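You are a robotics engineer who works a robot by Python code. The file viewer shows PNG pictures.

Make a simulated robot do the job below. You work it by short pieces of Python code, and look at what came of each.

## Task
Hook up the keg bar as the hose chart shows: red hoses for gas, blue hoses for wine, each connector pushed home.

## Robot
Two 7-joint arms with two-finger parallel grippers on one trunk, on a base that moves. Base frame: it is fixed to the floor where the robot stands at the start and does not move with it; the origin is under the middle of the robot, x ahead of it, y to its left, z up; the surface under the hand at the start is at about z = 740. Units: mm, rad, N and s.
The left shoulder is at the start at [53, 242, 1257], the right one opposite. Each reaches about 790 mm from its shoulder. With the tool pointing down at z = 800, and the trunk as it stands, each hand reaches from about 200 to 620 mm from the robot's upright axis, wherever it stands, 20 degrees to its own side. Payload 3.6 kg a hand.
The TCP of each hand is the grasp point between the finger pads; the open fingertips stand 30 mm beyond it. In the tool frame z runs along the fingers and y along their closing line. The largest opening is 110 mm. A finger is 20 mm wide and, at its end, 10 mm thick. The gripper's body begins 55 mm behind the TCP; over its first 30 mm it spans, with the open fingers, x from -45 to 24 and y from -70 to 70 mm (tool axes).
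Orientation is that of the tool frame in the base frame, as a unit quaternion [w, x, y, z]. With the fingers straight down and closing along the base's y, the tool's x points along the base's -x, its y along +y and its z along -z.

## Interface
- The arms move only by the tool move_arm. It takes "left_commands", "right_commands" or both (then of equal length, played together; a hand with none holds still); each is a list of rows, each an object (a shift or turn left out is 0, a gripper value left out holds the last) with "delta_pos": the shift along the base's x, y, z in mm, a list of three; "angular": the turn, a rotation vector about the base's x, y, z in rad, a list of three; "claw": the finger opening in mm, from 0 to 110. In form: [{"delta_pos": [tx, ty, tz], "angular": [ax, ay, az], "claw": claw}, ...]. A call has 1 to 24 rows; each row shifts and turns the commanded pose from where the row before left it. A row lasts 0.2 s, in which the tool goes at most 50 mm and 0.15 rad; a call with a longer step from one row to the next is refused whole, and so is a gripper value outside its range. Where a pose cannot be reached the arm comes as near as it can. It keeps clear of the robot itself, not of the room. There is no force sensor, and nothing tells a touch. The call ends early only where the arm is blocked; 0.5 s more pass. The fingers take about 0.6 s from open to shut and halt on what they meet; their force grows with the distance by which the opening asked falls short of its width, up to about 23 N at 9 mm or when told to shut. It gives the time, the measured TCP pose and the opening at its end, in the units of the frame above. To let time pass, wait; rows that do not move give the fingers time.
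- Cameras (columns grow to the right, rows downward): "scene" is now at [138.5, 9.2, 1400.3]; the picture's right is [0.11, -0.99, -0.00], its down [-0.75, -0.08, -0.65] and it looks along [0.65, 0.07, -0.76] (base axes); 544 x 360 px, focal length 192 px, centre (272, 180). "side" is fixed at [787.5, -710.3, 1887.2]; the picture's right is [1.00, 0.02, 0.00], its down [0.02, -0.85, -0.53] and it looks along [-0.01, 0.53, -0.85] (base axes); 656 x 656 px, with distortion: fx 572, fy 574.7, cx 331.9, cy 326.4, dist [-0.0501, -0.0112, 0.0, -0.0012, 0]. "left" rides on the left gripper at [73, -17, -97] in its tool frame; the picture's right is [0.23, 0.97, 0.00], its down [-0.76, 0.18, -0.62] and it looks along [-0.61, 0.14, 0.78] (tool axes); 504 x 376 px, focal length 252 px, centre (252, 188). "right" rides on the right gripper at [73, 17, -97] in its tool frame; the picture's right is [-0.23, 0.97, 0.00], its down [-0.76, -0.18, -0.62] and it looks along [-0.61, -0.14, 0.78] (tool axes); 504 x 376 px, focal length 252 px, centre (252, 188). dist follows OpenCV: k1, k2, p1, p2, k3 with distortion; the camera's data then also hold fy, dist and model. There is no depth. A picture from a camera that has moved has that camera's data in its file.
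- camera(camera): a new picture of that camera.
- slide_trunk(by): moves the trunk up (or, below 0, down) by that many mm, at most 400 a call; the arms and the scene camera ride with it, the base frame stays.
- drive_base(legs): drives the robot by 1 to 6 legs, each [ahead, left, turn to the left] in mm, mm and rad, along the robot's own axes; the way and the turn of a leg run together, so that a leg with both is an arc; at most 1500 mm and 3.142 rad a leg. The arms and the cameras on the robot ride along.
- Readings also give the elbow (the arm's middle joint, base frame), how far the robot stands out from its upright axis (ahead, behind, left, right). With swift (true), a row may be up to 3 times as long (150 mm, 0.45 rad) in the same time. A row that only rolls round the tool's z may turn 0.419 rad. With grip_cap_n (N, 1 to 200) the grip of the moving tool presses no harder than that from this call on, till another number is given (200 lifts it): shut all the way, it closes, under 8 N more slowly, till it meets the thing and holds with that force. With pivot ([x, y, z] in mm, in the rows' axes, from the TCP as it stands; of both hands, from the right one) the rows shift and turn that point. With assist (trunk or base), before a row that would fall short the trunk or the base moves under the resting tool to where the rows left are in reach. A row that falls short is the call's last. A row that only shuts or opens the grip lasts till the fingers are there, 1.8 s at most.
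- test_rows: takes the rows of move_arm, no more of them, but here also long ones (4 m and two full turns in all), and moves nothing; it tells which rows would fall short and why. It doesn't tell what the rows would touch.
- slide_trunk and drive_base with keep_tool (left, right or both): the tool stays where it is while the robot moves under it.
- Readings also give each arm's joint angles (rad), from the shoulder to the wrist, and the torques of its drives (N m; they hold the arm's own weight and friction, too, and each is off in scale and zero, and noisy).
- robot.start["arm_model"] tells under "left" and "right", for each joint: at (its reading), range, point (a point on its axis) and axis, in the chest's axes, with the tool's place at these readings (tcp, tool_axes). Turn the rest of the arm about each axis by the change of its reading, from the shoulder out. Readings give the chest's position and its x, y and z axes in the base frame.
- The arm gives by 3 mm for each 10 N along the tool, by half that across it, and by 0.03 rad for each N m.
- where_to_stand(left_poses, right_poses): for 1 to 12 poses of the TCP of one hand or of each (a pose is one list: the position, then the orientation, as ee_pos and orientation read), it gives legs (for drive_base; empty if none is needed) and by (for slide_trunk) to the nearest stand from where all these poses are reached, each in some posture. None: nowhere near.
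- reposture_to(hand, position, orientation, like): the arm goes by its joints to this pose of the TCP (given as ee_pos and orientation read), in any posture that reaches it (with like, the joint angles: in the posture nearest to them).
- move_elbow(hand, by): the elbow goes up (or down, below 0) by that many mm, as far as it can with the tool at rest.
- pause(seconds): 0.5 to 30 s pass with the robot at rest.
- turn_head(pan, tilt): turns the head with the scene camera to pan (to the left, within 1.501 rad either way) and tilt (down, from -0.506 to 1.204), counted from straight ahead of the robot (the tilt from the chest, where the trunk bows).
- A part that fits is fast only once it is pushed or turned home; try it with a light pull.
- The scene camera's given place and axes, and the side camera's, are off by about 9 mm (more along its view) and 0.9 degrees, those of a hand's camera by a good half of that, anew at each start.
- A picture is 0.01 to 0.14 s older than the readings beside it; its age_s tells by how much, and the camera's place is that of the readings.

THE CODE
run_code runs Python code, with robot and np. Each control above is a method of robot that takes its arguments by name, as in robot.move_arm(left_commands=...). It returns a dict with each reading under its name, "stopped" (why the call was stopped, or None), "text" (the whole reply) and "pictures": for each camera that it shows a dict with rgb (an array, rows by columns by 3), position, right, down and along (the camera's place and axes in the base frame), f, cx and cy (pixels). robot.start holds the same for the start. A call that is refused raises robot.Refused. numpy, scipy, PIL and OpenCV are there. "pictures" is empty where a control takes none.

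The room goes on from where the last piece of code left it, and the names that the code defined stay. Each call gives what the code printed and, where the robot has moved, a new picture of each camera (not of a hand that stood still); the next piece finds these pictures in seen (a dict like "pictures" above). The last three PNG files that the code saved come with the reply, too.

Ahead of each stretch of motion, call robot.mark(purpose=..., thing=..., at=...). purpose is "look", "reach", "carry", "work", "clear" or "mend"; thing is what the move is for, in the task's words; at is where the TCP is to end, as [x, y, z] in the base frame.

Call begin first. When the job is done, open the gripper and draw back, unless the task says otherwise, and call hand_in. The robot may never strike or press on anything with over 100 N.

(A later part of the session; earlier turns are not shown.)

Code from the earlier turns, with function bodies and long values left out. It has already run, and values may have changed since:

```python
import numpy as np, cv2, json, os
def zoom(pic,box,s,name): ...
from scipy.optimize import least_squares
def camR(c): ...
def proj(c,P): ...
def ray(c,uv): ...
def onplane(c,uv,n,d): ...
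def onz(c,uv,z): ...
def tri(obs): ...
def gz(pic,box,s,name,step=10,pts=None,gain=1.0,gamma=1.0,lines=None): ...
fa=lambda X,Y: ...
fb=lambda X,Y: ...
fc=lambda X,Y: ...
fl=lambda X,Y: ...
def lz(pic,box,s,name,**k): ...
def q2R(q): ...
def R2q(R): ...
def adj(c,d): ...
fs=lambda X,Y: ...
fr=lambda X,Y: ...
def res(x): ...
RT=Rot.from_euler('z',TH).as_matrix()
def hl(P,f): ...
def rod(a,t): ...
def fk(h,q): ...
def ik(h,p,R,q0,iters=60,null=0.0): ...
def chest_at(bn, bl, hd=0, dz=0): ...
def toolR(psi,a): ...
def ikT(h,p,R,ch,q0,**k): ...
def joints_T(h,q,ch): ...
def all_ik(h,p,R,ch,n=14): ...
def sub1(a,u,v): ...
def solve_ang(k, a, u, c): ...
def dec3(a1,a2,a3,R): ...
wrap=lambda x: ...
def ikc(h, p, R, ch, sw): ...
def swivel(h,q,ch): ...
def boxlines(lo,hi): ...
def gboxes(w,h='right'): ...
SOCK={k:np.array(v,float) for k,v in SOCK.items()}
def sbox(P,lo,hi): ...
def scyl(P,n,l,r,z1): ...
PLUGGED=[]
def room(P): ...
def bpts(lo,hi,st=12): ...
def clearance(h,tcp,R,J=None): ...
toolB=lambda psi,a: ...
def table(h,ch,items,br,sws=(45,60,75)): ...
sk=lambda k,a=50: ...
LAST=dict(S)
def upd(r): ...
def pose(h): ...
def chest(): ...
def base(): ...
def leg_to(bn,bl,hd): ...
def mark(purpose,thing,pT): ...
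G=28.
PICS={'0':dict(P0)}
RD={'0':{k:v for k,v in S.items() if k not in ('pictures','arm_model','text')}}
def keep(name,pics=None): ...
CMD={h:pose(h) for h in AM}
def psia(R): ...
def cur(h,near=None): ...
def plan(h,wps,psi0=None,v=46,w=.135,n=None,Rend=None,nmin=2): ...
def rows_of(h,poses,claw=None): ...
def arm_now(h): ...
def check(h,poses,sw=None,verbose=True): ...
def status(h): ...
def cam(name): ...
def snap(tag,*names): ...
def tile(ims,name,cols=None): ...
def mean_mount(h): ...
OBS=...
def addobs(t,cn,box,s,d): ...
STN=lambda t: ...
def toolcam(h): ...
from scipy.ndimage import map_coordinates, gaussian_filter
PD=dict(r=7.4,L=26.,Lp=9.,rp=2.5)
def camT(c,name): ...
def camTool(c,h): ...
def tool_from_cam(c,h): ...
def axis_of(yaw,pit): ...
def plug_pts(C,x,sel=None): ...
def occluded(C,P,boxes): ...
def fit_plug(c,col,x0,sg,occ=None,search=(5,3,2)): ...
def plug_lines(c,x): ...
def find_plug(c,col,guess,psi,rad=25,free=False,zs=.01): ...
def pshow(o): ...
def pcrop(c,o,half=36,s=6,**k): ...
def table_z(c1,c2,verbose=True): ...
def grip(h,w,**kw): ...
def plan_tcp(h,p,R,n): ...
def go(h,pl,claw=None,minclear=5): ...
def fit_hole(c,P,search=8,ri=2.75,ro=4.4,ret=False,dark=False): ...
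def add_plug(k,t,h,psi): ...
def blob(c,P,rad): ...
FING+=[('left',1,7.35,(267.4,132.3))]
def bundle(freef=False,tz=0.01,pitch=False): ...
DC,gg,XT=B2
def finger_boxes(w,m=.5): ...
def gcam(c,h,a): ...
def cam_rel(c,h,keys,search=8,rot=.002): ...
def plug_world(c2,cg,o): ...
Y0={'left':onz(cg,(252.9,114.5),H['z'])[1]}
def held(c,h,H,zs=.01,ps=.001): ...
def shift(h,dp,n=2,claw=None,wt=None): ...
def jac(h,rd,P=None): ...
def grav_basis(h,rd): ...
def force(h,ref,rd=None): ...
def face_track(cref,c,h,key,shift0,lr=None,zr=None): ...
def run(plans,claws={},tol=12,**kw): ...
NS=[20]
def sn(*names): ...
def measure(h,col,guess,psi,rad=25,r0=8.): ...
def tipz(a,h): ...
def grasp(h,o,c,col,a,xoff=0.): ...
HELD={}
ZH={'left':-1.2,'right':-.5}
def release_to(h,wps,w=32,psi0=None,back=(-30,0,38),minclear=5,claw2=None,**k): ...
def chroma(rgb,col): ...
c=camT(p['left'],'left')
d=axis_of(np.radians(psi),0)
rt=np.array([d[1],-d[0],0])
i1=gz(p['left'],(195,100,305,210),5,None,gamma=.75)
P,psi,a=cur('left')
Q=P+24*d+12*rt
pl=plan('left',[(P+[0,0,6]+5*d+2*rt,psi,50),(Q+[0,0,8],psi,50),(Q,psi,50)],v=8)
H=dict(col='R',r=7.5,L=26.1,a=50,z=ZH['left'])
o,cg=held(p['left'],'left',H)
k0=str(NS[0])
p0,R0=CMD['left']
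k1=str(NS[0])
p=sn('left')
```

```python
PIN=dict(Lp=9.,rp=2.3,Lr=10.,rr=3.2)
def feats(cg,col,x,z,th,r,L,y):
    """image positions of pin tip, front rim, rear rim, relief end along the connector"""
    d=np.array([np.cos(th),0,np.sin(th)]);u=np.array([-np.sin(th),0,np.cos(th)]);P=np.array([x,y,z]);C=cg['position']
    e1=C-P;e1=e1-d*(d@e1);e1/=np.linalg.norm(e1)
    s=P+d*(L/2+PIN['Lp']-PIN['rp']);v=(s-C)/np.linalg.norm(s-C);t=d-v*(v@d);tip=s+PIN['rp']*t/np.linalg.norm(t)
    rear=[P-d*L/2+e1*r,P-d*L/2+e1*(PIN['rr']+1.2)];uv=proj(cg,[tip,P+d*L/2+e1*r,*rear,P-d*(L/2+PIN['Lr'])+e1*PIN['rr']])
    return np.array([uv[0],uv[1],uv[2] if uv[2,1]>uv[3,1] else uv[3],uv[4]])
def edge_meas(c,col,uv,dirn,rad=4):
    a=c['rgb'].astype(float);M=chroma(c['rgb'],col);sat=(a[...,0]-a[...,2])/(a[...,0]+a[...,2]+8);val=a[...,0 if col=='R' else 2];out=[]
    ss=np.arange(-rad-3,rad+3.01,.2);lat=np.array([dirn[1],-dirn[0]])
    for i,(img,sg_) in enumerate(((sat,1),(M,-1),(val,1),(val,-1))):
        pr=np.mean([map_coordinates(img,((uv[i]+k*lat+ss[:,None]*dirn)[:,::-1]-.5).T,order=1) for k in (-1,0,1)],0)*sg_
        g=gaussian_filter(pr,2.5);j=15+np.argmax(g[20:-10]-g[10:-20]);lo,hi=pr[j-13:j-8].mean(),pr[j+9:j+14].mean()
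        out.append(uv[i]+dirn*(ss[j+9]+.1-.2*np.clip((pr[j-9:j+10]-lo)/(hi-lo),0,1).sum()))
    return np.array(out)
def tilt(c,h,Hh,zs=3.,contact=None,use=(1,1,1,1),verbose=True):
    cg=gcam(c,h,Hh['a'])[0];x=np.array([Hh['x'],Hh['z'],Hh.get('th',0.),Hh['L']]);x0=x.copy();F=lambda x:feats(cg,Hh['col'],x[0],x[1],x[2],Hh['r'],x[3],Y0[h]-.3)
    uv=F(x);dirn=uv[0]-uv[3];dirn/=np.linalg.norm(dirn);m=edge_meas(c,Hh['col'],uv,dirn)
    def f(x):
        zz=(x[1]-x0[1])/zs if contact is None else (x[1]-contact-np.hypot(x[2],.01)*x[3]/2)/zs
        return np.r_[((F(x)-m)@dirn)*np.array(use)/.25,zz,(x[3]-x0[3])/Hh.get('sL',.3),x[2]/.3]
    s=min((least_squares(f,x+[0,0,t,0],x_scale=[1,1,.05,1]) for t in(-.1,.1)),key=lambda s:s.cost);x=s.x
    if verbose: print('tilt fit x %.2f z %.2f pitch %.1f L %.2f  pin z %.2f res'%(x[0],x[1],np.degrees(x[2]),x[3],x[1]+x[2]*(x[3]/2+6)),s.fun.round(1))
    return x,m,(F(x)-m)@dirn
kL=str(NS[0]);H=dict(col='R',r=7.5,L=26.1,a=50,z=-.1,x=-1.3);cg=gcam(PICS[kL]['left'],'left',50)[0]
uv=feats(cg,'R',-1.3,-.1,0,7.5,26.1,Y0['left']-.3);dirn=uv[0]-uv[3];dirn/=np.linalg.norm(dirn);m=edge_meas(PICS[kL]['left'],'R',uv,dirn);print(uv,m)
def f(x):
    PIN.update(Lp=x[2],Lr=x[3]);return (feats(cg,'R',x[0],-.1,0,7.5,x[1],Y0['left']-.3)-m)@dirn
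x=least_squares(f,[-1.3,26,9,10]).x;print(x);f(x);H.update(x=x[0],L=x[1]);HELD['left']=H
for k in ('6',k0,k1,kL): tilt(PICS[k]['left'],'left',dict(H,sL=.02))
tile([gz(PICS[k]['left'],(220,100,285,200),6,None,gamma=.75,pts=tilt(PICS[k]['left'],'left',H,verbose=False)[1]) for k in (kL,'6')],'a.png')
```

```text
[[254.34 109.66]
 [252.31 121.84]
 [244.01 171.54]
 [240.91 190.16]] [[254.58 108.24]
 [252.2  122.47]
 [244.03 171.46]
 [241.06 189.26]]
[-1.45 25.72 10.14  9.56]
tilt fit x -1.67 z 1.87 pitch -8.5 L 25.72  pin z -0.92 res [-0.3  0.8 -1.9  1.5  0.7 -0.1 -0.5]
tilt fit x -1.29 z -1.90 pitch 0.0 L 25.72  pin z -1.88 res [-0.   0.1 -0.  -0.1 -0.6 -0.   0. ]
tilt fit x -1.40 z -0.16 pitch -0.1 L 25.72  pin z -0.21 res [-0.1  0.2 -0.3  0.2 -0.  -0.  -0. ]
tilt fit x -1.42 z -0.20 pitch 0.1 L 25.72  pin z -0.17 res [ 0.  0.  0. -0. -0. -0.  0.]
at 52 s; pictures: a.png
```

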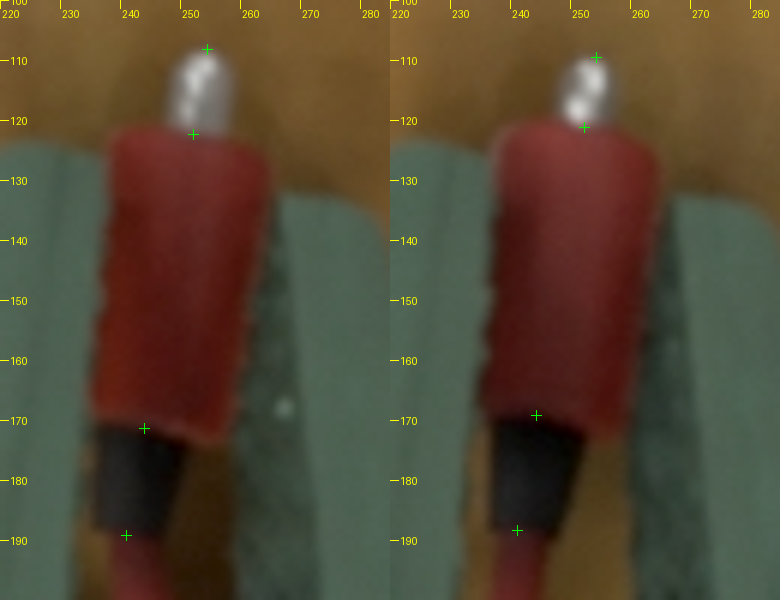

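```python
ZH['left']=-.4
def stand(key,h,s=30,a=50):
    Hh=HELD[h];return SOCK[key]-[s+Hh['L']/2+Hh['x'],0,Hh['z']+Hh.get('th',0)*(Hh['L']/2+6)]
def ring_keys(key):
    grp=[k for k in SOCK if (k[0] in 'GW')==(key[0] in 'GW') and (k[0]=='T')==(key[0]=='T') and (k=='OUT')==(key=='OUT')]
    return [k for k in grp if k not in PLUGGED]
def aim(h,key,keys=None,rot=.002):
    Hh=HELD[h];p=sn(h);c=p[h];Hh['ref']=str(NS[0])
    x,m,res=tilt(c,h,dict(Hh,sL=.02),zs=.3,use=(0,.5,1,1))
    c2,uvs=cam_rel(c,h,keys or ring_keys(key),rot=rot);cg=gcam(c,h,Hh['a'])[0];R=camR(c2)@camR(cg).T
    th=Hh.get('th',0);d=np.array([np.cos(th),0,np.sin(th)]);P=np.array([Hh['x'],Y0[h],Hh['z']])
    W=lambda Q:c2['position']+R@(Q-cg['position'])
    Hh.update(cref=c2,cg=cg,front=P+d*Hh['L']/2);pin=W(P+d*(Hh['L']/2+6))-SOCK[key];fr=W(Hh['front'])-SOCK[key];Hh['err']=np.array([fr[0],pin[1],pin[2]]);Hh['cmd']=CMD[h][0].copy();Hh['key']=key;Hh['uvs']=uvs
    print('offset to socket',Hh['err'],'axis',np.degrees((R@d)[1:]));uv=proj(c2,SOCK[key])[0]
    return gz(c,(140,10,380,200),3.4,None,step=0,gamma=.65,pts=list(uvs.values())+list(m))
PLUGGED.append('G2')
mark('carry','red hose connector to manifold port A',SOCK['A']-[13,0,0]-G*toolB(0,50)[:,2])
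P,psi,a=cur('left')
go('left',plan('left',[(P+[0,-5,45],72,50),([620,130,1000],35,50),(stand('A','left'),0,50)],v=40))
im=aim('left','A');im.save('a.png')
```

```text
left 14 rows; clear ((45, 'grip-table'), 0) margin 0.22 noik 0 q_end [ 1.9  -0.18 -1.76  1.24  1.55 -1.49 -1.29] | every row is in reach
left tip [ 737.3     0.95 1037.66] psi,a [-0.2 49.7] lag [-1.04  0.24  1.29] [ 0.04 -0.33 -0.22] w 14.2 sw 98 q [ 1.66 -0.18 -1.44  1.24  1.35 -1.77 -1.33] [(57, 'grip-man'), (59, 'cam-tap2')]
tilt fit x -1.19 z -0.09 pitch 6.3 L 25.72  pin z 1.98 res [-0.  -0.2  0.1  0.   0.   0.   0.4]
rings ['IN', 'A', 'B', 'C'] cam shift [-0.68  2.03 -0.11] [-0.01  0.    0.01] res 0.07 sd z 0.16
offset to socket [-30.33  -0.04   1.07] axis [-0.23  0.31]
at 55 s; pictures: scene, left, side, a.png
```

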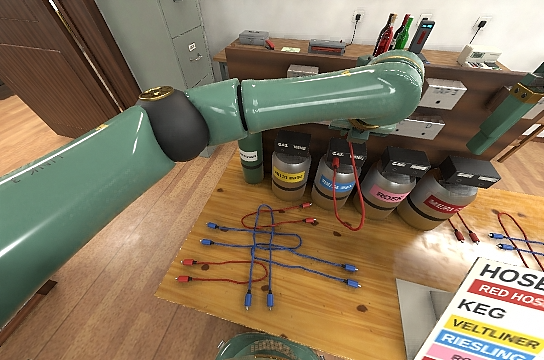

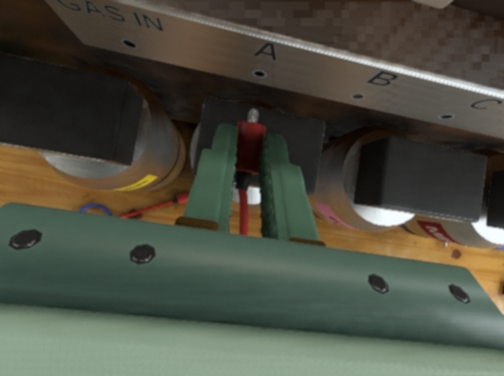

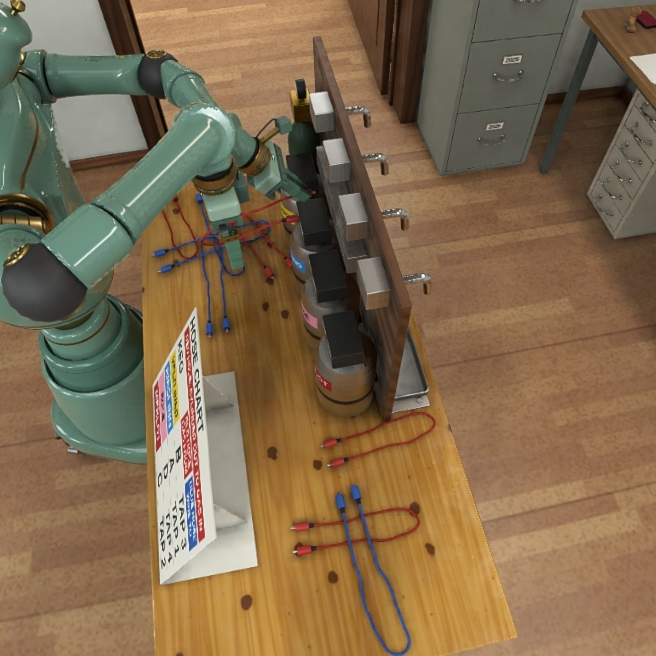

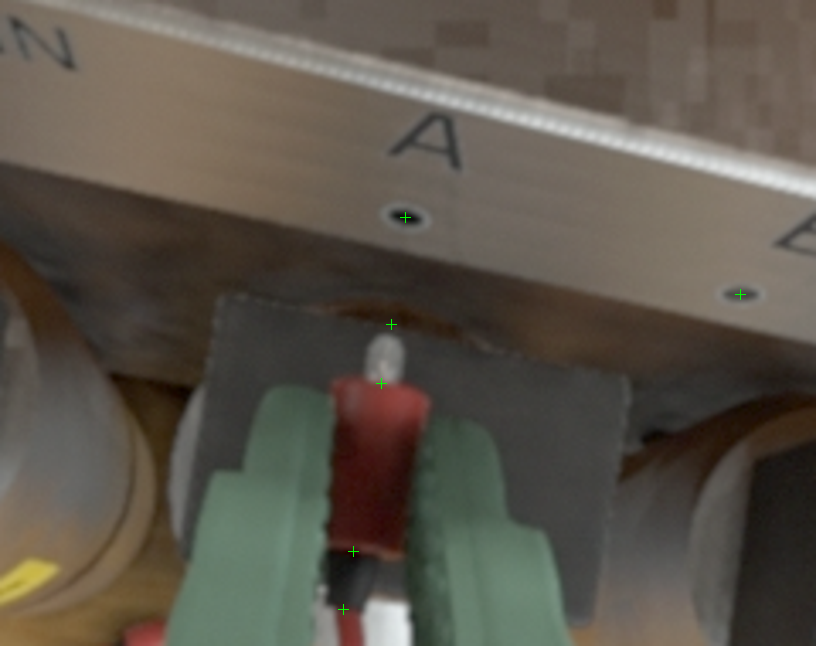

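```python
def gap(h,exp):
    Hh=HELD[h];p=sn(h);e=Hh['err']
    c2,q=face_track(Hh['cref'],p[h],h,Hh['key'],np.array([-e[0]-exp+1.5,-e[1],-e[2]]));R=camR(c2)@camR(Hh['cg']).T
    g=c2['position']+R@(Hh['front']-Hh['cg']['position'])-SOCK[Hh['key']];F=force(h,RD[Hh['ref']])
    print('front-socket',g,'match %.2f'%q,'force',F.round(1),'lag',(pose(h)[0]-CMD[h][0]).round(1));return g,q,F
def hcrop(h,k=None,s=5): return gz(PICS[k or str(NS[0])][h],(215,95,290,200),s,None,step=0,gamma=.65)
def push(h,thing,over=10.,pull=2.):
    Hh=HELD[h];e=Hh['err'];key=Hh['key'];p0,R0=CMD[h];g0=-e[0];lat=np.array([0,-e[1],-e[2]]);ims=[hcrop(h)]
    mark('work',thing,p0+lat+[g0,0,0])
    run({h:[(p0+lat*s+[x,0,0],R0) for s,x in ((.7,(g0-13)*.45),(1,g0-13),(1,g0-8),(1,g0-3.5),(1,g0+1))]},tol=16)
    g,q,F=gap(h,5);ims.append(hcrop(h))
    if g[0]<-7.5 or q<.6 or F[0]>19: tile(ims,'a.png');raise RuntimeError('pin not in')
    run({h:[(p0+lat+[g0+x,0,0],R0) for x in (1+(over-1)*.55,over)]},tol=20)
    g,q,F=gap(h,0);ims.append(hcrop(h));Hh['seat']=g
    if g[0]<-1.3: tile(ims,'a.png');raise RuntimeError('not home')
    run({h:[(p0+lat+[g0+x,0,0],R0) for x in (over*.4,-pull)]},tol=20)
    g,q,F=gap(h,0);ims.append(hcrop(h));tile(ims,'a.png');PLUGGED.append(key)
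    for k in (Hh['ref'],str(NS[0])): print('edges',edge_meas(PICS[k][h],Hh['col'],*(lambda uv:(uv,(uv[0]-uv[3])/np.linalg.norm(uv[0]-uv[3])))(feats(Hh['cg'],Hh['col'],Hh['x'],Hh['z'],Hh.get('th',0),Hh['r'],Hh['L'],Y0[h]-.3)))[1:,1])
push('left','red hose connector into manifold port A')
```

```text
front-socket [-4.28  0.23  0.55] match 0.89 force [12.2 -3.5 -1.8] lag [-7.1  0.4  0.8]
front-socket [-0.08  0.26  0.25] match 0.86 force [21.5 -5.4  2.1] lag [-10.    0.2   2.9]
front-socket [-0.53  0.4   0.8 ] match 0.85 force [-4.2 -0.7 -3.5] lag [ 1.4 -0.3  1.3]
edges [122.82 172.09 189.29]
edges [122.46 172.73 189.56]
at 58 s; pictures: scene, left, side, a.png
```

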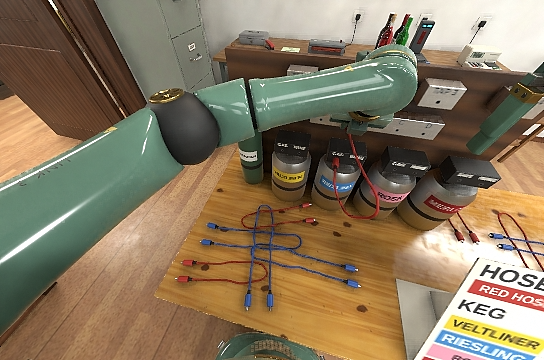

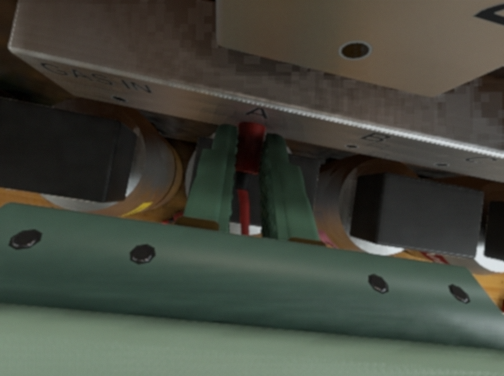

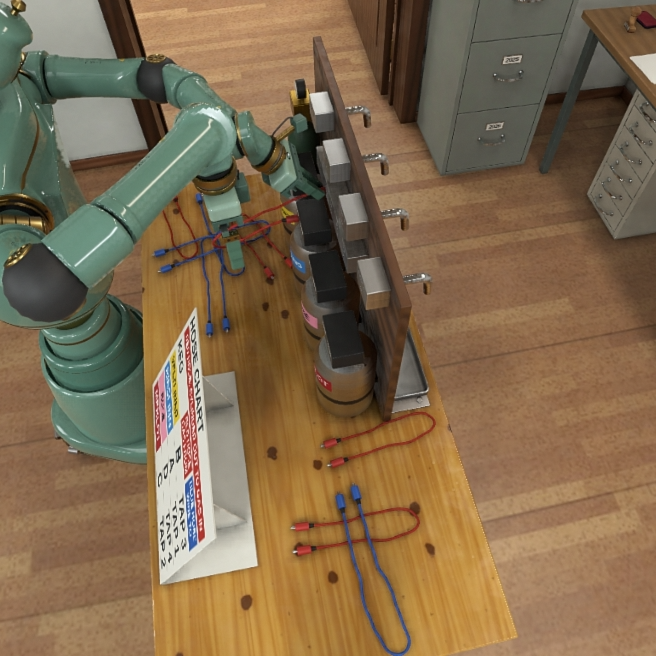

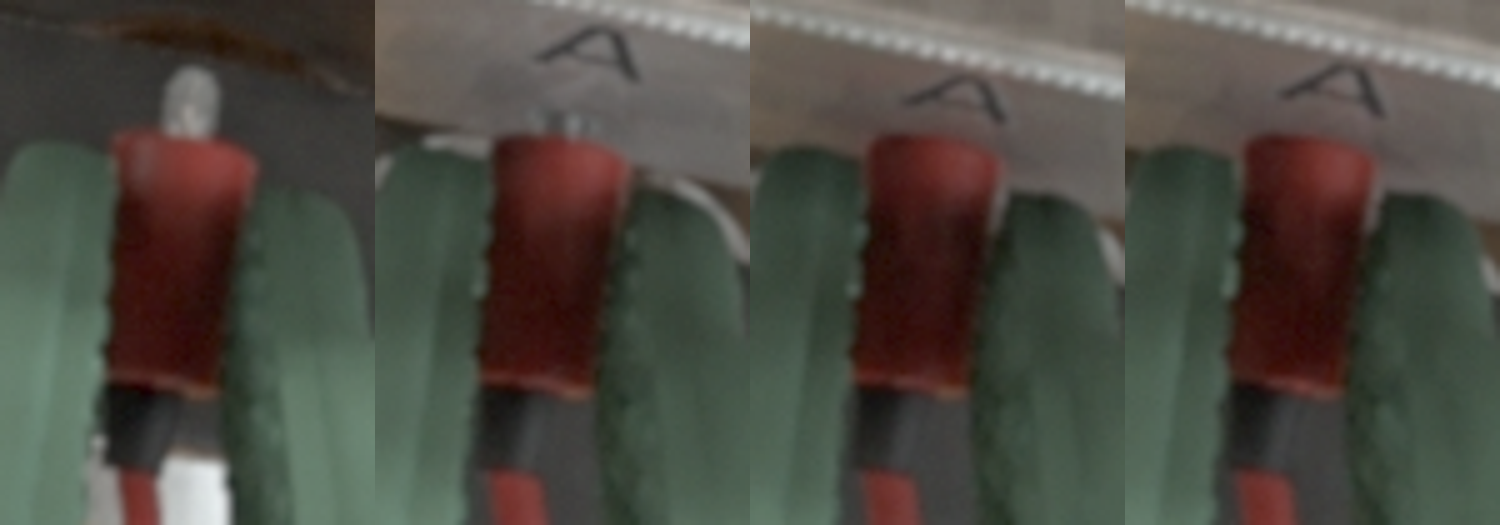

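```python
mark('clear','red hose in port A',np.array([560,330,1010])-G*toolB(70,50)[:,2])
release_to('left',[([640,120,1085],22,50),([560,330,1010],70,50)])
p=sn('scene','side','right')
tile([gz(p['scene'],(290,95,400,245),5,None,step=20),gz(p['side'],(225,170,345,300),5.7,None,step=20,gamma=.8)],'a.png')
gz(p['right'],(300,0,504,190),4,'b.png',step=20,gamma=.7)
```

```text
left 13 rows; clear ((33, 'grip-plugA'), 0) margin 0.08 noik 7 q_end None | every row is in reach
left tip [ 558.86  331.13 1010.02] psi,a [69.8 49.8] lag [-1.23  1.08 -0.05] [ 0.18 -0.14 -0.15] w 32.2 sw 62 q [ 2.14  0.43 -2.06  2.08  2.19 -2.17  0.26] [(153, 'grip-reg'), (190, 'wrist-reg')]
at 61 s; pictures: scene, left, side, a.png, b.png
```

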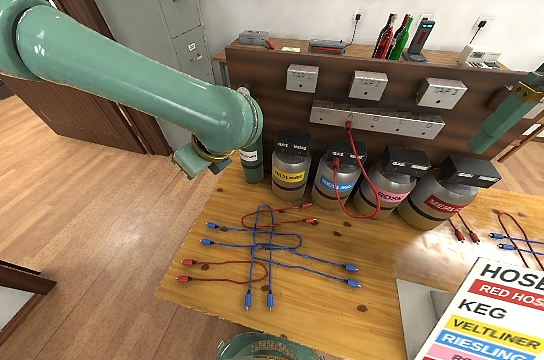

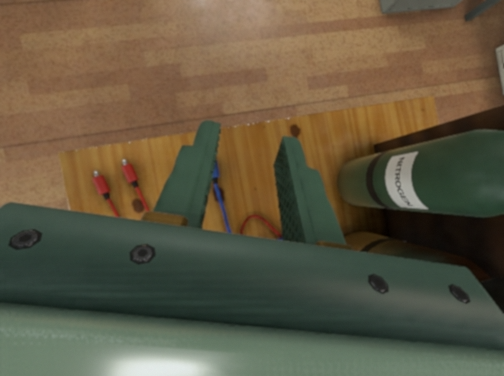

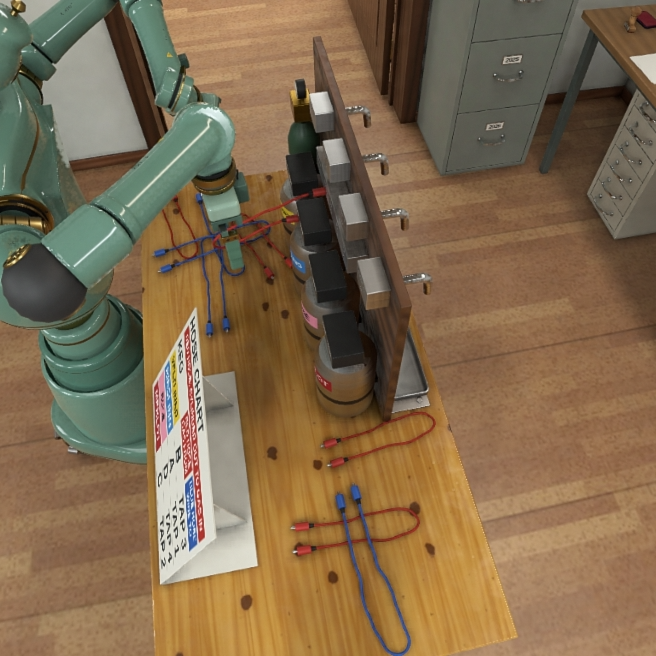

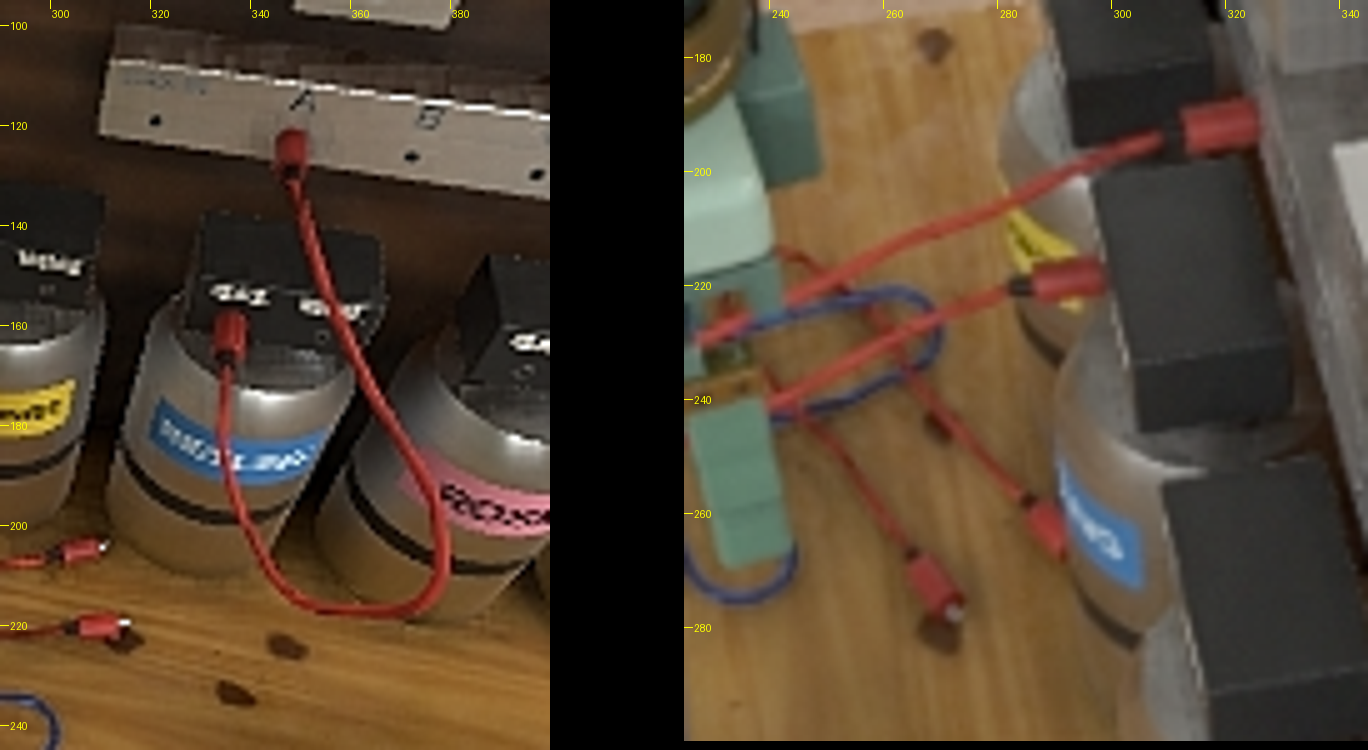

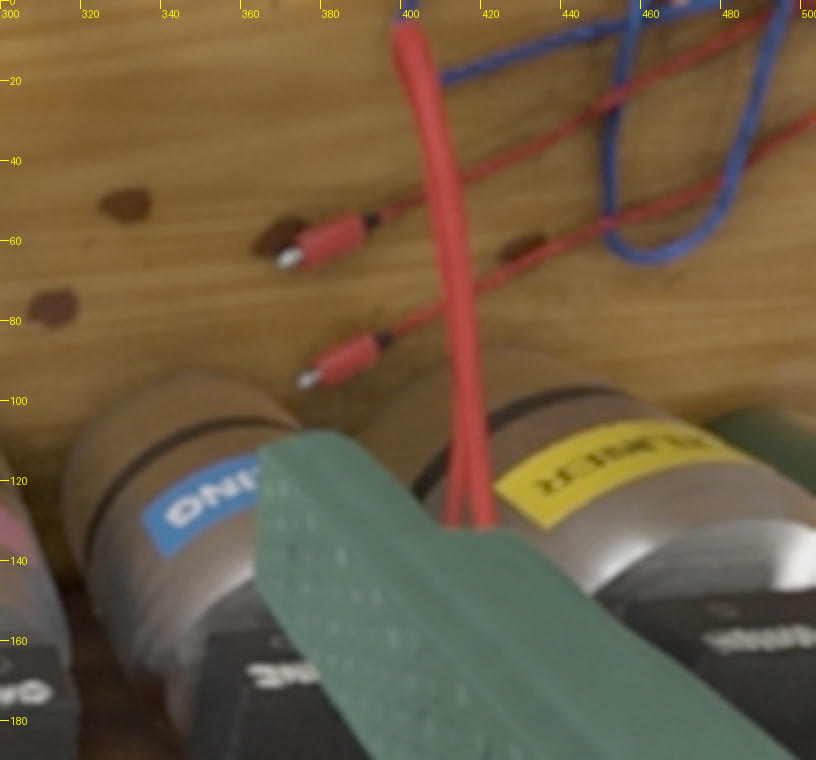

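```python
p=PICS[str(NS[0])];cs,cr,cd=camT(p['scene'],'scene'),camT(p['right'],'right'),camT(p['side'],'side')
for uv in ((357,157),(368,178),(377,195),(377,213),(365,217),(350,215),(340,203),(334,180)):
    best=min((tri([(cs,uv),(cr,q)]) for q in [(401+t*(419-401)+3*np.sin(t*3),7+t*120) for t in np.linspace(0,1,60)]),key=lambda z:np.abs(z[1]).sum());print(best[0].round(),end=' ')
print()
HOSES={'A':np.array([[744,1,1036],[680,-3,1028],[600,-8,1012],[545,-8,985],[530,0,955],[560,8,940],[620,10,950],[684,9,959]],float)}
ch=chest();q0=arm_now('right')[0]
def sim_joint(h,qa,qb,ch,n=13,show=True):
    w=[];pa=None
    for s in np.linspace(0,1,n):
        q=qa+(qb-qa)*s;pp,RR,_,ps=fk(h,q);pp=ch[1]@pp+ch[0];RR=ch[1]@RR;J=ps@ch[1].T+ch[0];w.append(clearance(h,pp,RR,J)[0])
        if show: print('%.2f'%s,pp.round(),RR[:,2],J[3].round(),w[-1])
    return min(w)
R=toolB(-65,50);tgt=np.array([560,-20,1120.])-G*R[:,2]
o=[x for x in ikc('right',tgt,R,ch,60) if x[0][5]<0];print(o);sim_joint('right',q0,o[0][0],ch)
table('right',ch,[('R3b',[635,46,750],-73.7,50),('up',[600,60,1230],-30,50),('left',[650,330,1230],35,50),sk('IN')],-1)
```

```text
[ 647.  -21. 1026.] [ 603.  -41. 1023.] [ 566.  -56. 1020.] [ 538.  -61. 1000.] [541. -49. 974.] [558. -28. 945.] [591.  -8. 936.] [650.  11. 948.] 
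[(array([ 2.3 ,  0.22, -1.83,  1.9 ,  2.9 , -2.57,  0.69]), np.float64(-0.03393811458980922))]
0.00 [ 578. -192. 1177.] [ 0.  0. -1.] [ 374. -398. 1353.] (175, 'grip-tap3')
0.08 [ 580. -110. 1186.] [ 0.01  0.3  -0.95] [ 386. -383. 1362.] (174, 'grip-tap3')
0.17 [ 580.  -28. 1213.] [ 0.   0.6 -0.8] [ 399. -367. 1369.] (185, 'grip-tap3')
0.25 [ 588.   40. 1253.] [ 0.05  0.82 -0.57] [ 411. -351. 1375.] (194, 'grip-tap2')
0.33 [ 609.   87. 1294.] [ 0.17  0.93 -0.33] [ 424. -333. 1379.] (194, 'grip-tap2')
0.42 [ 644.  111. 1318.] [ 0.37  0.91 -0.18] [ 436. -315. 1381.] (186, 'grip-tap2')
0.50 [ 681.  114. 1313.] [ 0.59  0.79 -0.16] [ 448. -296. 1381.] (163, 'grip-tap2')
0.58 [ 705.  102. 1281.] [ 0.76  0.59 -0.29] [ 460. -277. 1380.] (129, 'grip-tap1')
0.67 [ 705.   81. 1231.] [ 0.8   0.34 -0.5 ] [ 470. -257. 1377.] (105, 'grip-tap2')
0.75 [ 677.   54. 1182.] [ 0.71  0.07 -0.71] [ 480. -237. 1372.] (110, 'grip-tap1')
0.83 [ 632.   27. 1150.] [ 0.53 -0.19 -0.82] [ 489. -216. 1366.] (125, 'grip-tap2')
0.92 [ 587.    6. 1139.] [ 0.37 -0.42 -0.83] [ 497. -196. 1359.] (162, 'grip-tap2')
1.00 [ 553.   -4. 1142.] [ 0.27 -0.58 -0.77] [ 504. -176. 1350.] (187, 'grip-tap2')
R3b  d569  |  2.20 -1.69  0.07 m 0.05 |  2.04 -1.84  0.14 m 0.14 |  1.88 -2.00  0.19 m 0.20 [(19, 'grip-keg1'), (45, 'wrist-keg1')]
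up   d440  |  2.56 -2.11 -0.39 m 0.31 |  2.62 -2.45 -0.13 m 0.24 |                          [(209, 'grip-tap1'), (244, 'upper-chart')]
left d557  |  2.29 -1.25 -1.97 m 0.10 |  2.10 -1.41 -1.88 m 0.12 |  1.93 -1.57 -1.82 m 0.12 [(169, 'grip-reg'), (238, 'upper-chart')]
IN   d458  |  1.66 -1.12 -1.16 m 0.30 |  1.59 -1.35 -1.14 m 0.52 |  1.53 -1.57 -1.15 m 0.73 [(28, 'grip-man'), (41, 'cam-tap2')]
at 61 s; pictures: none, as the robot has not moved
```

```python
HOSES['A']=np.array([[744,1,1036],[647,-21,1026],[566,-56,1020],[538,-61,1000],[541,-49,974],[558,-28,945],[591,-8,936],[650,11,948],[684,9,959]],float)
def dense(P,st=8): return np.vstack([np.linspace(a,b,max(2,int(np.linalg.norm(b-a)/st))) for a,b in zip(P,P[1:])])
def hose_clear(h,tcp,R,J=None):
    out=[]
    for k,P in HOSES.items():
        P=dense(P);Q=(P-tcp)@R;s=1 if h=='right' else -1
        out+=[(round(min(sbox(Q,*b).min() for b in [((-24,-60,-102),(25,60,-55)),((-46,-28,-112),(-24,28,-60)),((-10,-30,-55),(10,30,30))])),'grip-'+k),(round(sbox(Q,(25,s*20-15,-150),(102,s*20+15,-92)).min()),'cam-'+k)]
        seg=lambda a,b,r:round(np.linalg.norm(P[:,None]-np.linspace(a,b,12)[None],axis=2).min()-r)
        out.append((seg(tcp-120*R[:,2],tcp-190*R[:,2],44),'wrist-'+k))
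        if J is not None: out+=[(seg(J[3],J[5],42),'fore-'+k),(seg(J[1],J[3],55),'upper-'+k)]
    return sorted(out)
def check(h,poses,sw=None,verbose=True):
    ch=chest();q,_,s0=arm_now(h);worst=[];hw=[]
    for i,(p,R) in enumerate(poses):
        J=None
        for s_ in ([sw] if sw else [])+[s0,75,90,60]:
            o=[x for x in ikc(h,p,R,ch,s_) if np.sign(x[0][5])==np.sign(q[5])]
            if o: J=joints_T(h,o[0][0],ch);break
        worst.append((clearance(h,p,R,J)[0],i));hw.append((hose_clear(h,p,R,J)[0],i))
    rows=rows_of(h,poses)
    if len(rows)>24:
        k=int(np.ceil(len(poses)/24));rows=rows_of(h,poses[::-1][::k][::-1])
    txt=robot.test_rows(**{h+'_commands':rows})['text']
    if verbose: print(h,len(poses),'rows; clear',min(worst),'hose',min(hw[2:] or hw),'|',txt[:260])
    return min(worst)[0][0],txt.startswith('every row')
mark('clear','left hand, room for the right',np.array([520,560,980])-G*toolB(90,50)[:,2])
go('left',plan('left',[([520,560,980],90,50)]))
ch=chest()
for tip,psi in (([590,40,1085],-55),([600,60,1085],-60),([600,50,1085],-45)):
    R=toolB(psi,50);tgt=np.array(tip,float)-G*R[:,2]
    for sw in (45,55): 
        o=[x for x in ikc('right',tgt,R,ch,sw) if x[0][5]<0]
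        if o: print(tip,psi,sw,o[0],sim_joint('right',q0,o[0][0],ch,show=False),hose_clear('right',tgt,R,joints_T('right',o[0][0],ch))[0])
R=toolB(-73.7,50)
for sw in (42,50,60,75,90):
    tgt=np.array([635,46,750.])-G*R[:,2];o=[x for x in ikc('right',tgt,R,ch,sw) if x[0][5]<0]
    if o: J=joints_T('right',o[0][0],ch);print(sw,J[3],hose_clear('right',tgt,R,J)[:3])
```

```text
left 7 rows; clear ((153, 'grip-reg'), 0) hose ((319, 'wrist-A'), 2) | every row is in reach
left tip [516.62 559.27 979.16] psi,a [90.1 49.6] lag [-3.32 -0.86 -0.95] [0.36 0.12 0.05] w 32.2 sw 73 q [ 2.08  1.07 -2.16  2.04  1.9  -2.21  0.02] [(213, 'fore-reg'), (215, 'wrist-reg')]
[590, 40, 1085] -55 45 (array([ 2.38, -0.01, -2.04,  1.75,  2.55, -2.07,  0.16]), np.float64(0.3141319704354175)) (86, 'grip-tap1') (93, 'grip-A')
[590, 40, 1085] -55 55 (array([ 2.27,  0.04, -1.92,  1.75,  2.58, -2.29,  0.32]), np.float64(0.28282937488038273)) (84, 'grip-tap1') (93, 'grip-A')
[600, 60, 1085] -60 45 (array([ 2.34, -0.08, -2.04,  1.59,  2.63, -2.14,  0.2 ]), np.float64(0.2372831902400674)) (70, 'grip-tap1') (104, 'grip-A')
[600, 60, 1085] -60 55 (array([ 2.23, -0.04, -1.92,  1.59,  2.65, -2.35,  0.36]), np.float64(0.2137461870410733)) (67, 'grip-tap1') (104, 'grip-A')
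[600, 50, 1085] -45 45 (array([ 2.4 ,  0.01, -2.03,  1.8 ,  2.41, -1.97, -0.01]), np.float64(0.4071617985061842)) (90, 'grip-tap1') (93, 'grip-A')
[600, 50, 1085] -45 55 (array([ 2.28,  0.06, -1.91,  1.8 ,  2.43, -2.19,  0.13]), np.float64(0.43070587924200376)) (87, 'grip-tap1') (93, 'grip-A')
50 [ 499.24  -20.4  1101.92] [(50, 'cam-A'), (57, 'upper-A'), (58, 'fore-A')]
60 [ 501.39  -32.15 1089.47] [(42, 'upper-A'), (45, 'fore-A'), (50, 'cam-A')]
75 [ 500.25  -47.12 1068.44] [(24, 'upper-A'), (28, 'fore-A'), (50, 'cam-A')]
90 [ 493.94  -58.01 1045.87] [(9, 'upper-A'), (13, 'fore-A'), (50, 'cam-A')]
at 63 s; pictures: scene, left, side
```

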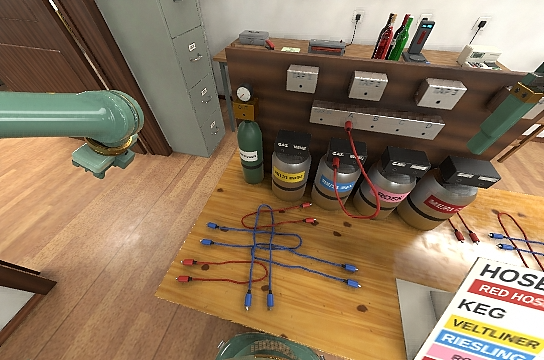

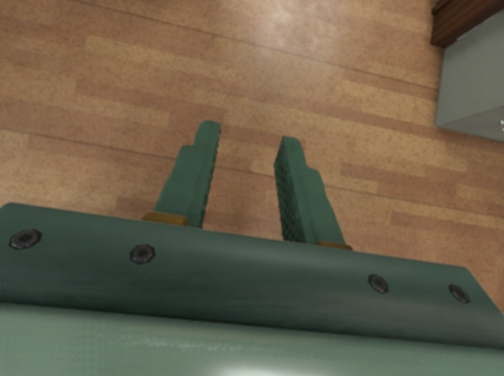

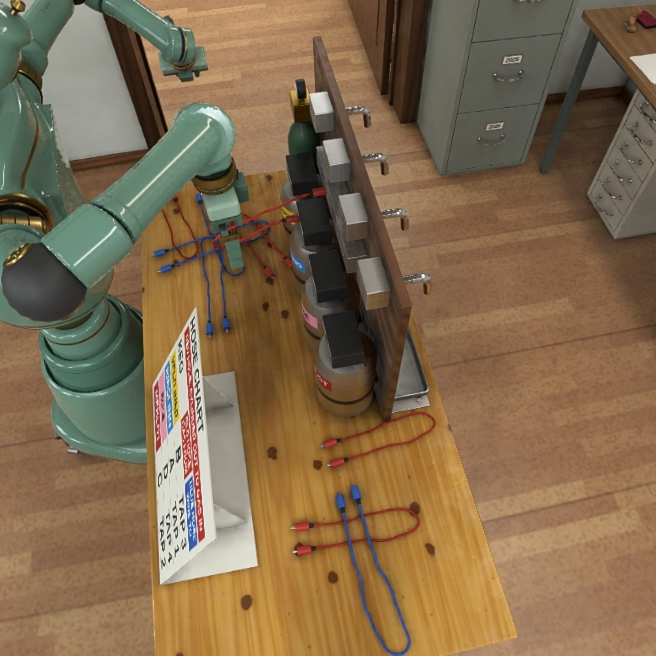

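```python
def repost(h,tip,psi,a,sw,br=-1):
    ch=chest();R=toolB(psi,a);tgt=np.array(tip,float)-G*R[:,2];q=[x for x in ikc(h,tgt,R,ch,sw) if np.sign(x[0][5])==br][0][0]
    print(q,sim_joint(h,arm_now(h)[0],q,ch,show=False))
    r=upd(robot.reposture_to(hand=h,position=[float(x) for x in RT@tgt],orientation=[float(x) for x in R2q(RT@R)],like=[float(x) for x in q]))
    CMD[h]=(tgt,R);status(h)
    if np.linalg.norm(pose(h)[0]-tgt)>5: CMD[h]=pose(h);raise RuntimeError(r['text'][:300])
mark('reach','red hose connector',np.array([635,46,750])-G*toolB(-74,50)[:,2])
repost('right',[598,60,1090],-50,50,48);p=sn('right');kA=str(NS[0])
pl=plan('right',[([615,72,920],-68,50)]);go('right',pl,claw=np.linspace(90,34,len(pl)));p=sn('right');kB=str(NS[0])
go('right',plan('right',[([635,48,790],-73.7,50)]));p=sn('right');kC=str(NS[0]);print(kA,kB,kC)
tile([gz(PICS[k]['right'],(0,0,504,260),1.5,None,step=50,gamma=.75) for k in (kA,kB)],'a.png')
gz(PICS[kC]['right'],(120,80,340,240),5,'b.png',gamma=.7)
```

```text
[ 2.35 -0.03 -1.98  1.71  2.51 -2.11  0.11] (84, 'grip-tap1')
right tip [ 597.49   60.44 1089.07] psi,a [-50.2  50.3] lag [-0.36  0.44 -0.85] [ 0.12  0.25 -0.24] w 110.1 sw 46 q [ 2.37 -0.03 -2.    1.71  2.51 -2.08  0.08] [(159, 'grip-tap1'), (209, 'cam-tap2')]
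right 6 rows; clear ((61, 'grip-keg1'), 5) hose ((56, 'grip-A'), 4) | every row is in reach
right tip [614.15  72.4  920.48] psi,a [-67.9  49.9] lag [-0.9   0.41  0.45] [-0.05 -0.08  0.07] w 33.6 sw 58 q [ 1.88 -0.18 -2.12  1.36  2.34 -2.1   0.36] [(62, 'grip-keg1'), (111, 'wrist-keg1')]
right 5 rows; clear ((19, 'grip-keg1'), 4) hose ((39, 'cam-A'), 4) | every row is in reach
right tip [636.02  47.58 791.08] psi,a [-73.9  49.9] lag [ 1.06 -0.37  1.05] [-0.09 -0.01 -0.16] w 33.6 sw 67 q [ 1.52 -0.18 -2.15  1.03  2.05 -2.01  0.27] [(18, 'grip-keg1'), (44, 'wrist-keg1')]
35 36 37
at 72 s; pictures: scene, right, side, a.png, b.png
```

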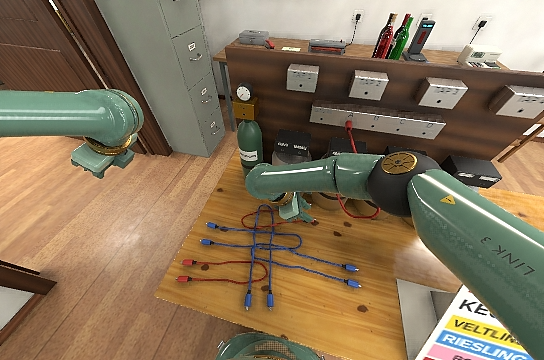

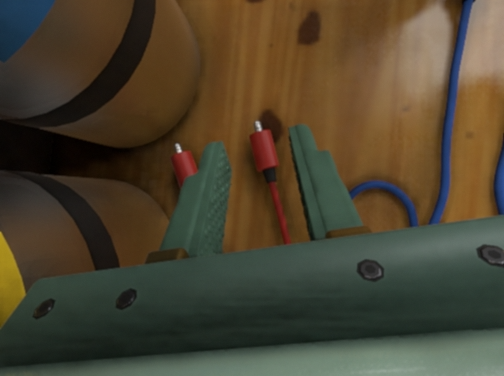

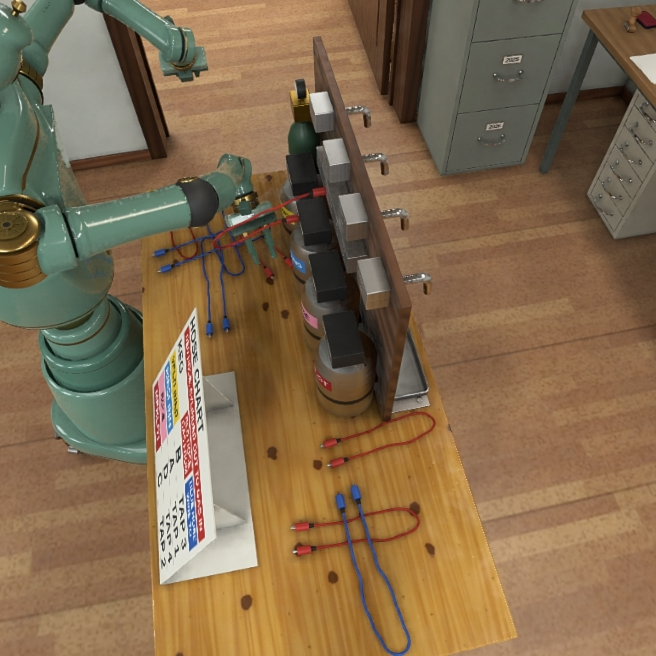

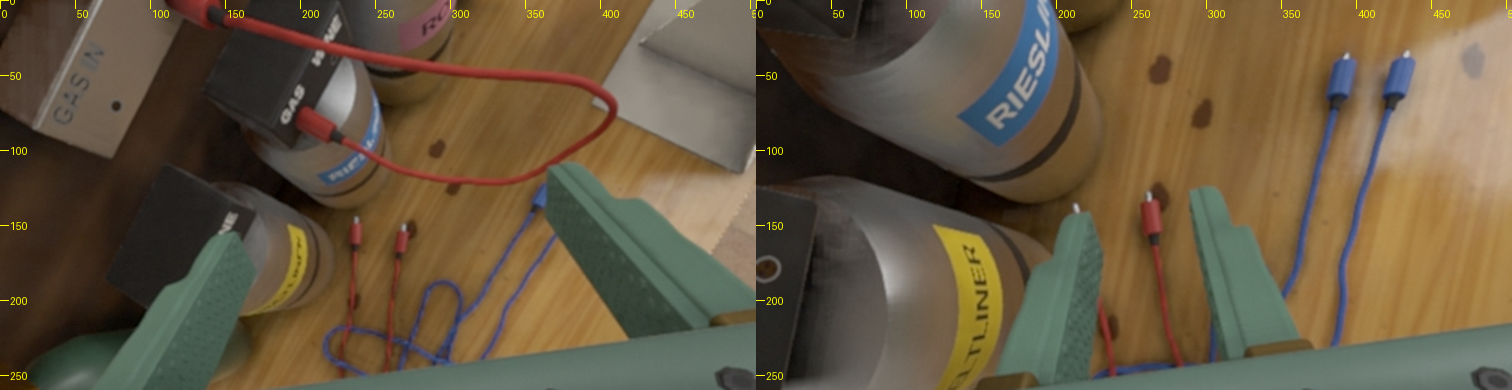

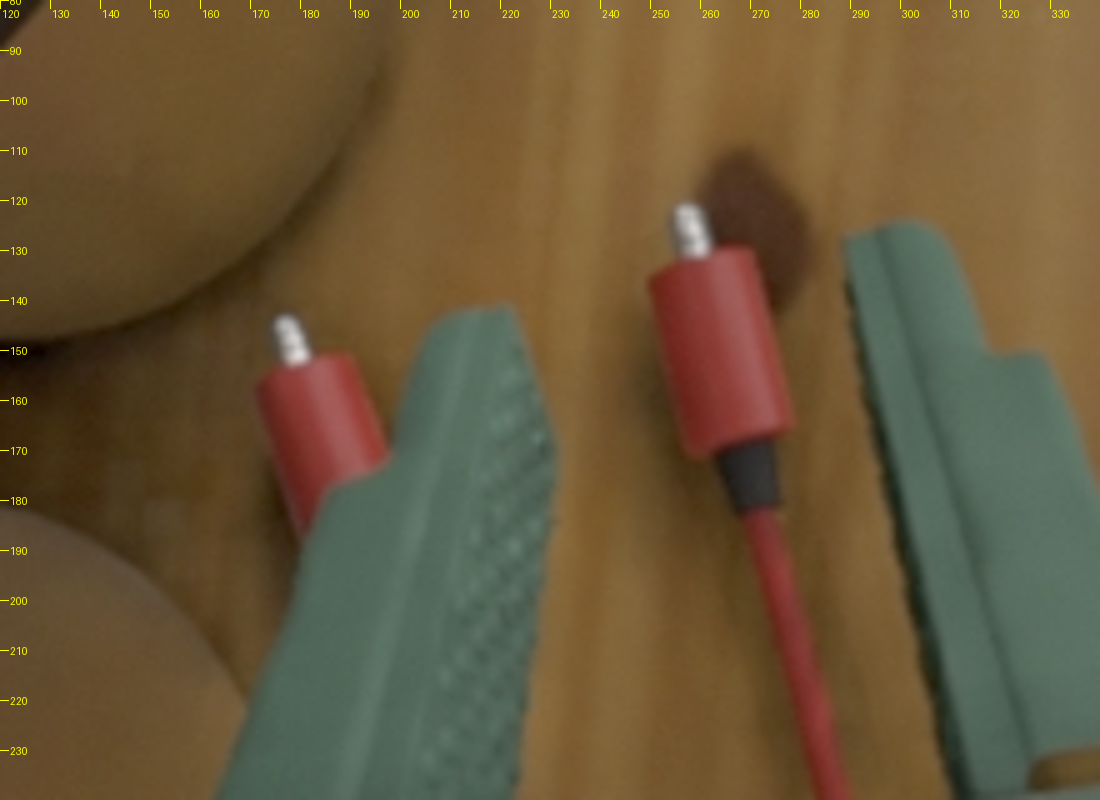

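```python
for k,t,rad in [('knot4','35',8),('knot5','36',14),('knot4','36',14),('knot5','37',22)]:
    c=camT(PICS[t]['right'],'right');uv=blob(c,XT[k],rad);print(k,t,uv,uv-proj(c,XT[k])[0]);OBS.append((k,t,'right',tuple(uv)))
c=camT(PICS['35']['right'],'right');uv,q=fit_hole(c,SOCK['IN'],search=5,ri=2.85,ro=4.35);print('IN',uv,q,uv-proj(c,SOCK['IN'])[0]);OBS.append(('IN','35','right',tuple(uv)))
for t in ('35','36','37'):
    c=camT(PICS[t]['right'],'right');PD.update(r=8.4,L=26.5);o=find_plug(c,'R',XT['R3b'],-74,free=True);print(t,pshow(o));OBS.append(('p3b',t,'right',tuple(proj(c,o['x'][:3])[0])))
XT['p3b']=o['x'][:3].copy()
c=camT(PICS['36']['right'],'right')
for k in ('B3a','B3b'):
    o=find_plug(c,'B',XT[k],-91,free=True);print(k,pshow(o));OBS.append((k,'36','right',tuple(proj(c,o['x'][:3])[0])))
c=camT(PICS[HELD['left']['ref']]['left'],'left')
for k,uv in HELD['left']['uvs'].items(): OBS.append((k,HELD['left']['ref'],'left',tuple(uv)))
FING+=[('right',1,-16.8,(222.3,140.5)),('right',-1,-16.8,(231.3,169.5)),('right',1,16.8,(289,127.2))]
B3=bundle(tz=1,pitch=True);print(B3[2]['p3b'],B3[1][0]);print({k:(B3[2][k]-SOCK[k]).round(1).tolist() for k in SOCK if k in B3[2]})
```

```text
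knot4 35 [291.39  99.62] [0.5  1.54]
knot5 36 [297.85  76.66] [1.3  4.27]
knot4 36 [269.54  47.07] [1.48 4.63]
knot5 37 [309.67  29.48] [0.63 7.33]
IN [77.55 70.83] 0.9915590762672154 [1.19 1.65]
35 P [634.99  41.68 750.55] psi -70.4 pit 0.0 r 8.56 L 24.87 n [13, 13, 11, 2] rms 0.32
36 P [634.74  43.96 750.55] psi -71.9 pit 0.0 r 8.19 L 24.79 n [13, 13, 11, 2] rms 0.52
37 P [636.34  43.66 750.55] psi -71.2 pit 0.0 r 7.87 L 24.89 n [13, 13, 11, 2] rms 0.56
B3a P [516.52 -84.57 750.55] psi -90.1 pit -0.0 r 8.13 L 23.86 n [13, 13, 11, 2] rms 0.33
B3b P [477.39 -90.59 750.55] psi -94.1 pit -0.0 r 7.49 L 23.45 n [13, 13, 11, 2] rms 0.27
[[ 3.7   2.9  13.63 -0.11  0.01 -0.53]
 [ 1.8  -2.89  9.81  0.24 -0.09  0.55]
 [ 3.63  2.5   4.61 -0.06 -0.43  0.74]
 [-2.47  1.79  8.49  0.28 -0.25 -0.39]]
g [741.89  12.05   9.66  -0.07   0.03  -0.01   1.18   0.11   0.     0.    -0.    -0.  ] 
  [1.   0.11 0.12 0.97 0.99 0.08 0.19 0.59 0.   0.   0.   0.  ] cost 177.13754210722755
keg l [ 159.56  111.55    9.55  -38.44 -140.44 -188.44 -290.44 -338.44] h [np.float64(216.9), np.float64(288.8), np.float64(294.1), np.float64(374.0)] n [np.float64(719.9), np.float64(756.1), np.float64(779.6), np.float64(779.8)]
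camera over plug 138.43, over socket 137.85
[636.61  40.7  752.34] 741.8942719638814
{'T1': [0.1, 0.1, -0.1], 'T3': [-0.1, 0.0, -0.1], 'T4': [-0.2, 0.0, -0.2], 'IN': [0.1, 0.0, -0.2], 'A': [0.0, -0.0, -0.2], 'B': [-0.0, 0.1, -0.2], 'C': [-0.1, 0.1, -0.2], 'D': [-0.1, 0.0, -0.2], 'OUT': [0.1, 0.1, -0.1], 'G1': [-0.1, 0.1, -0.1], 'W1': [-0.1, 0.1, -0.1], 'G2': [-0.1, 0.1, -0.1], 'W2': [-0.2, 0.1, -0.1], 'G3': [-0.2, 0.1, -0.1], 'W3': [-0.3, 0.1, -0.1], 'G4': [-0.4, 0.1, -0.1], 'W4': [-0.4, 0.1, -0.1]}
at 72 s; pictures: none, as the robot has not moved
```

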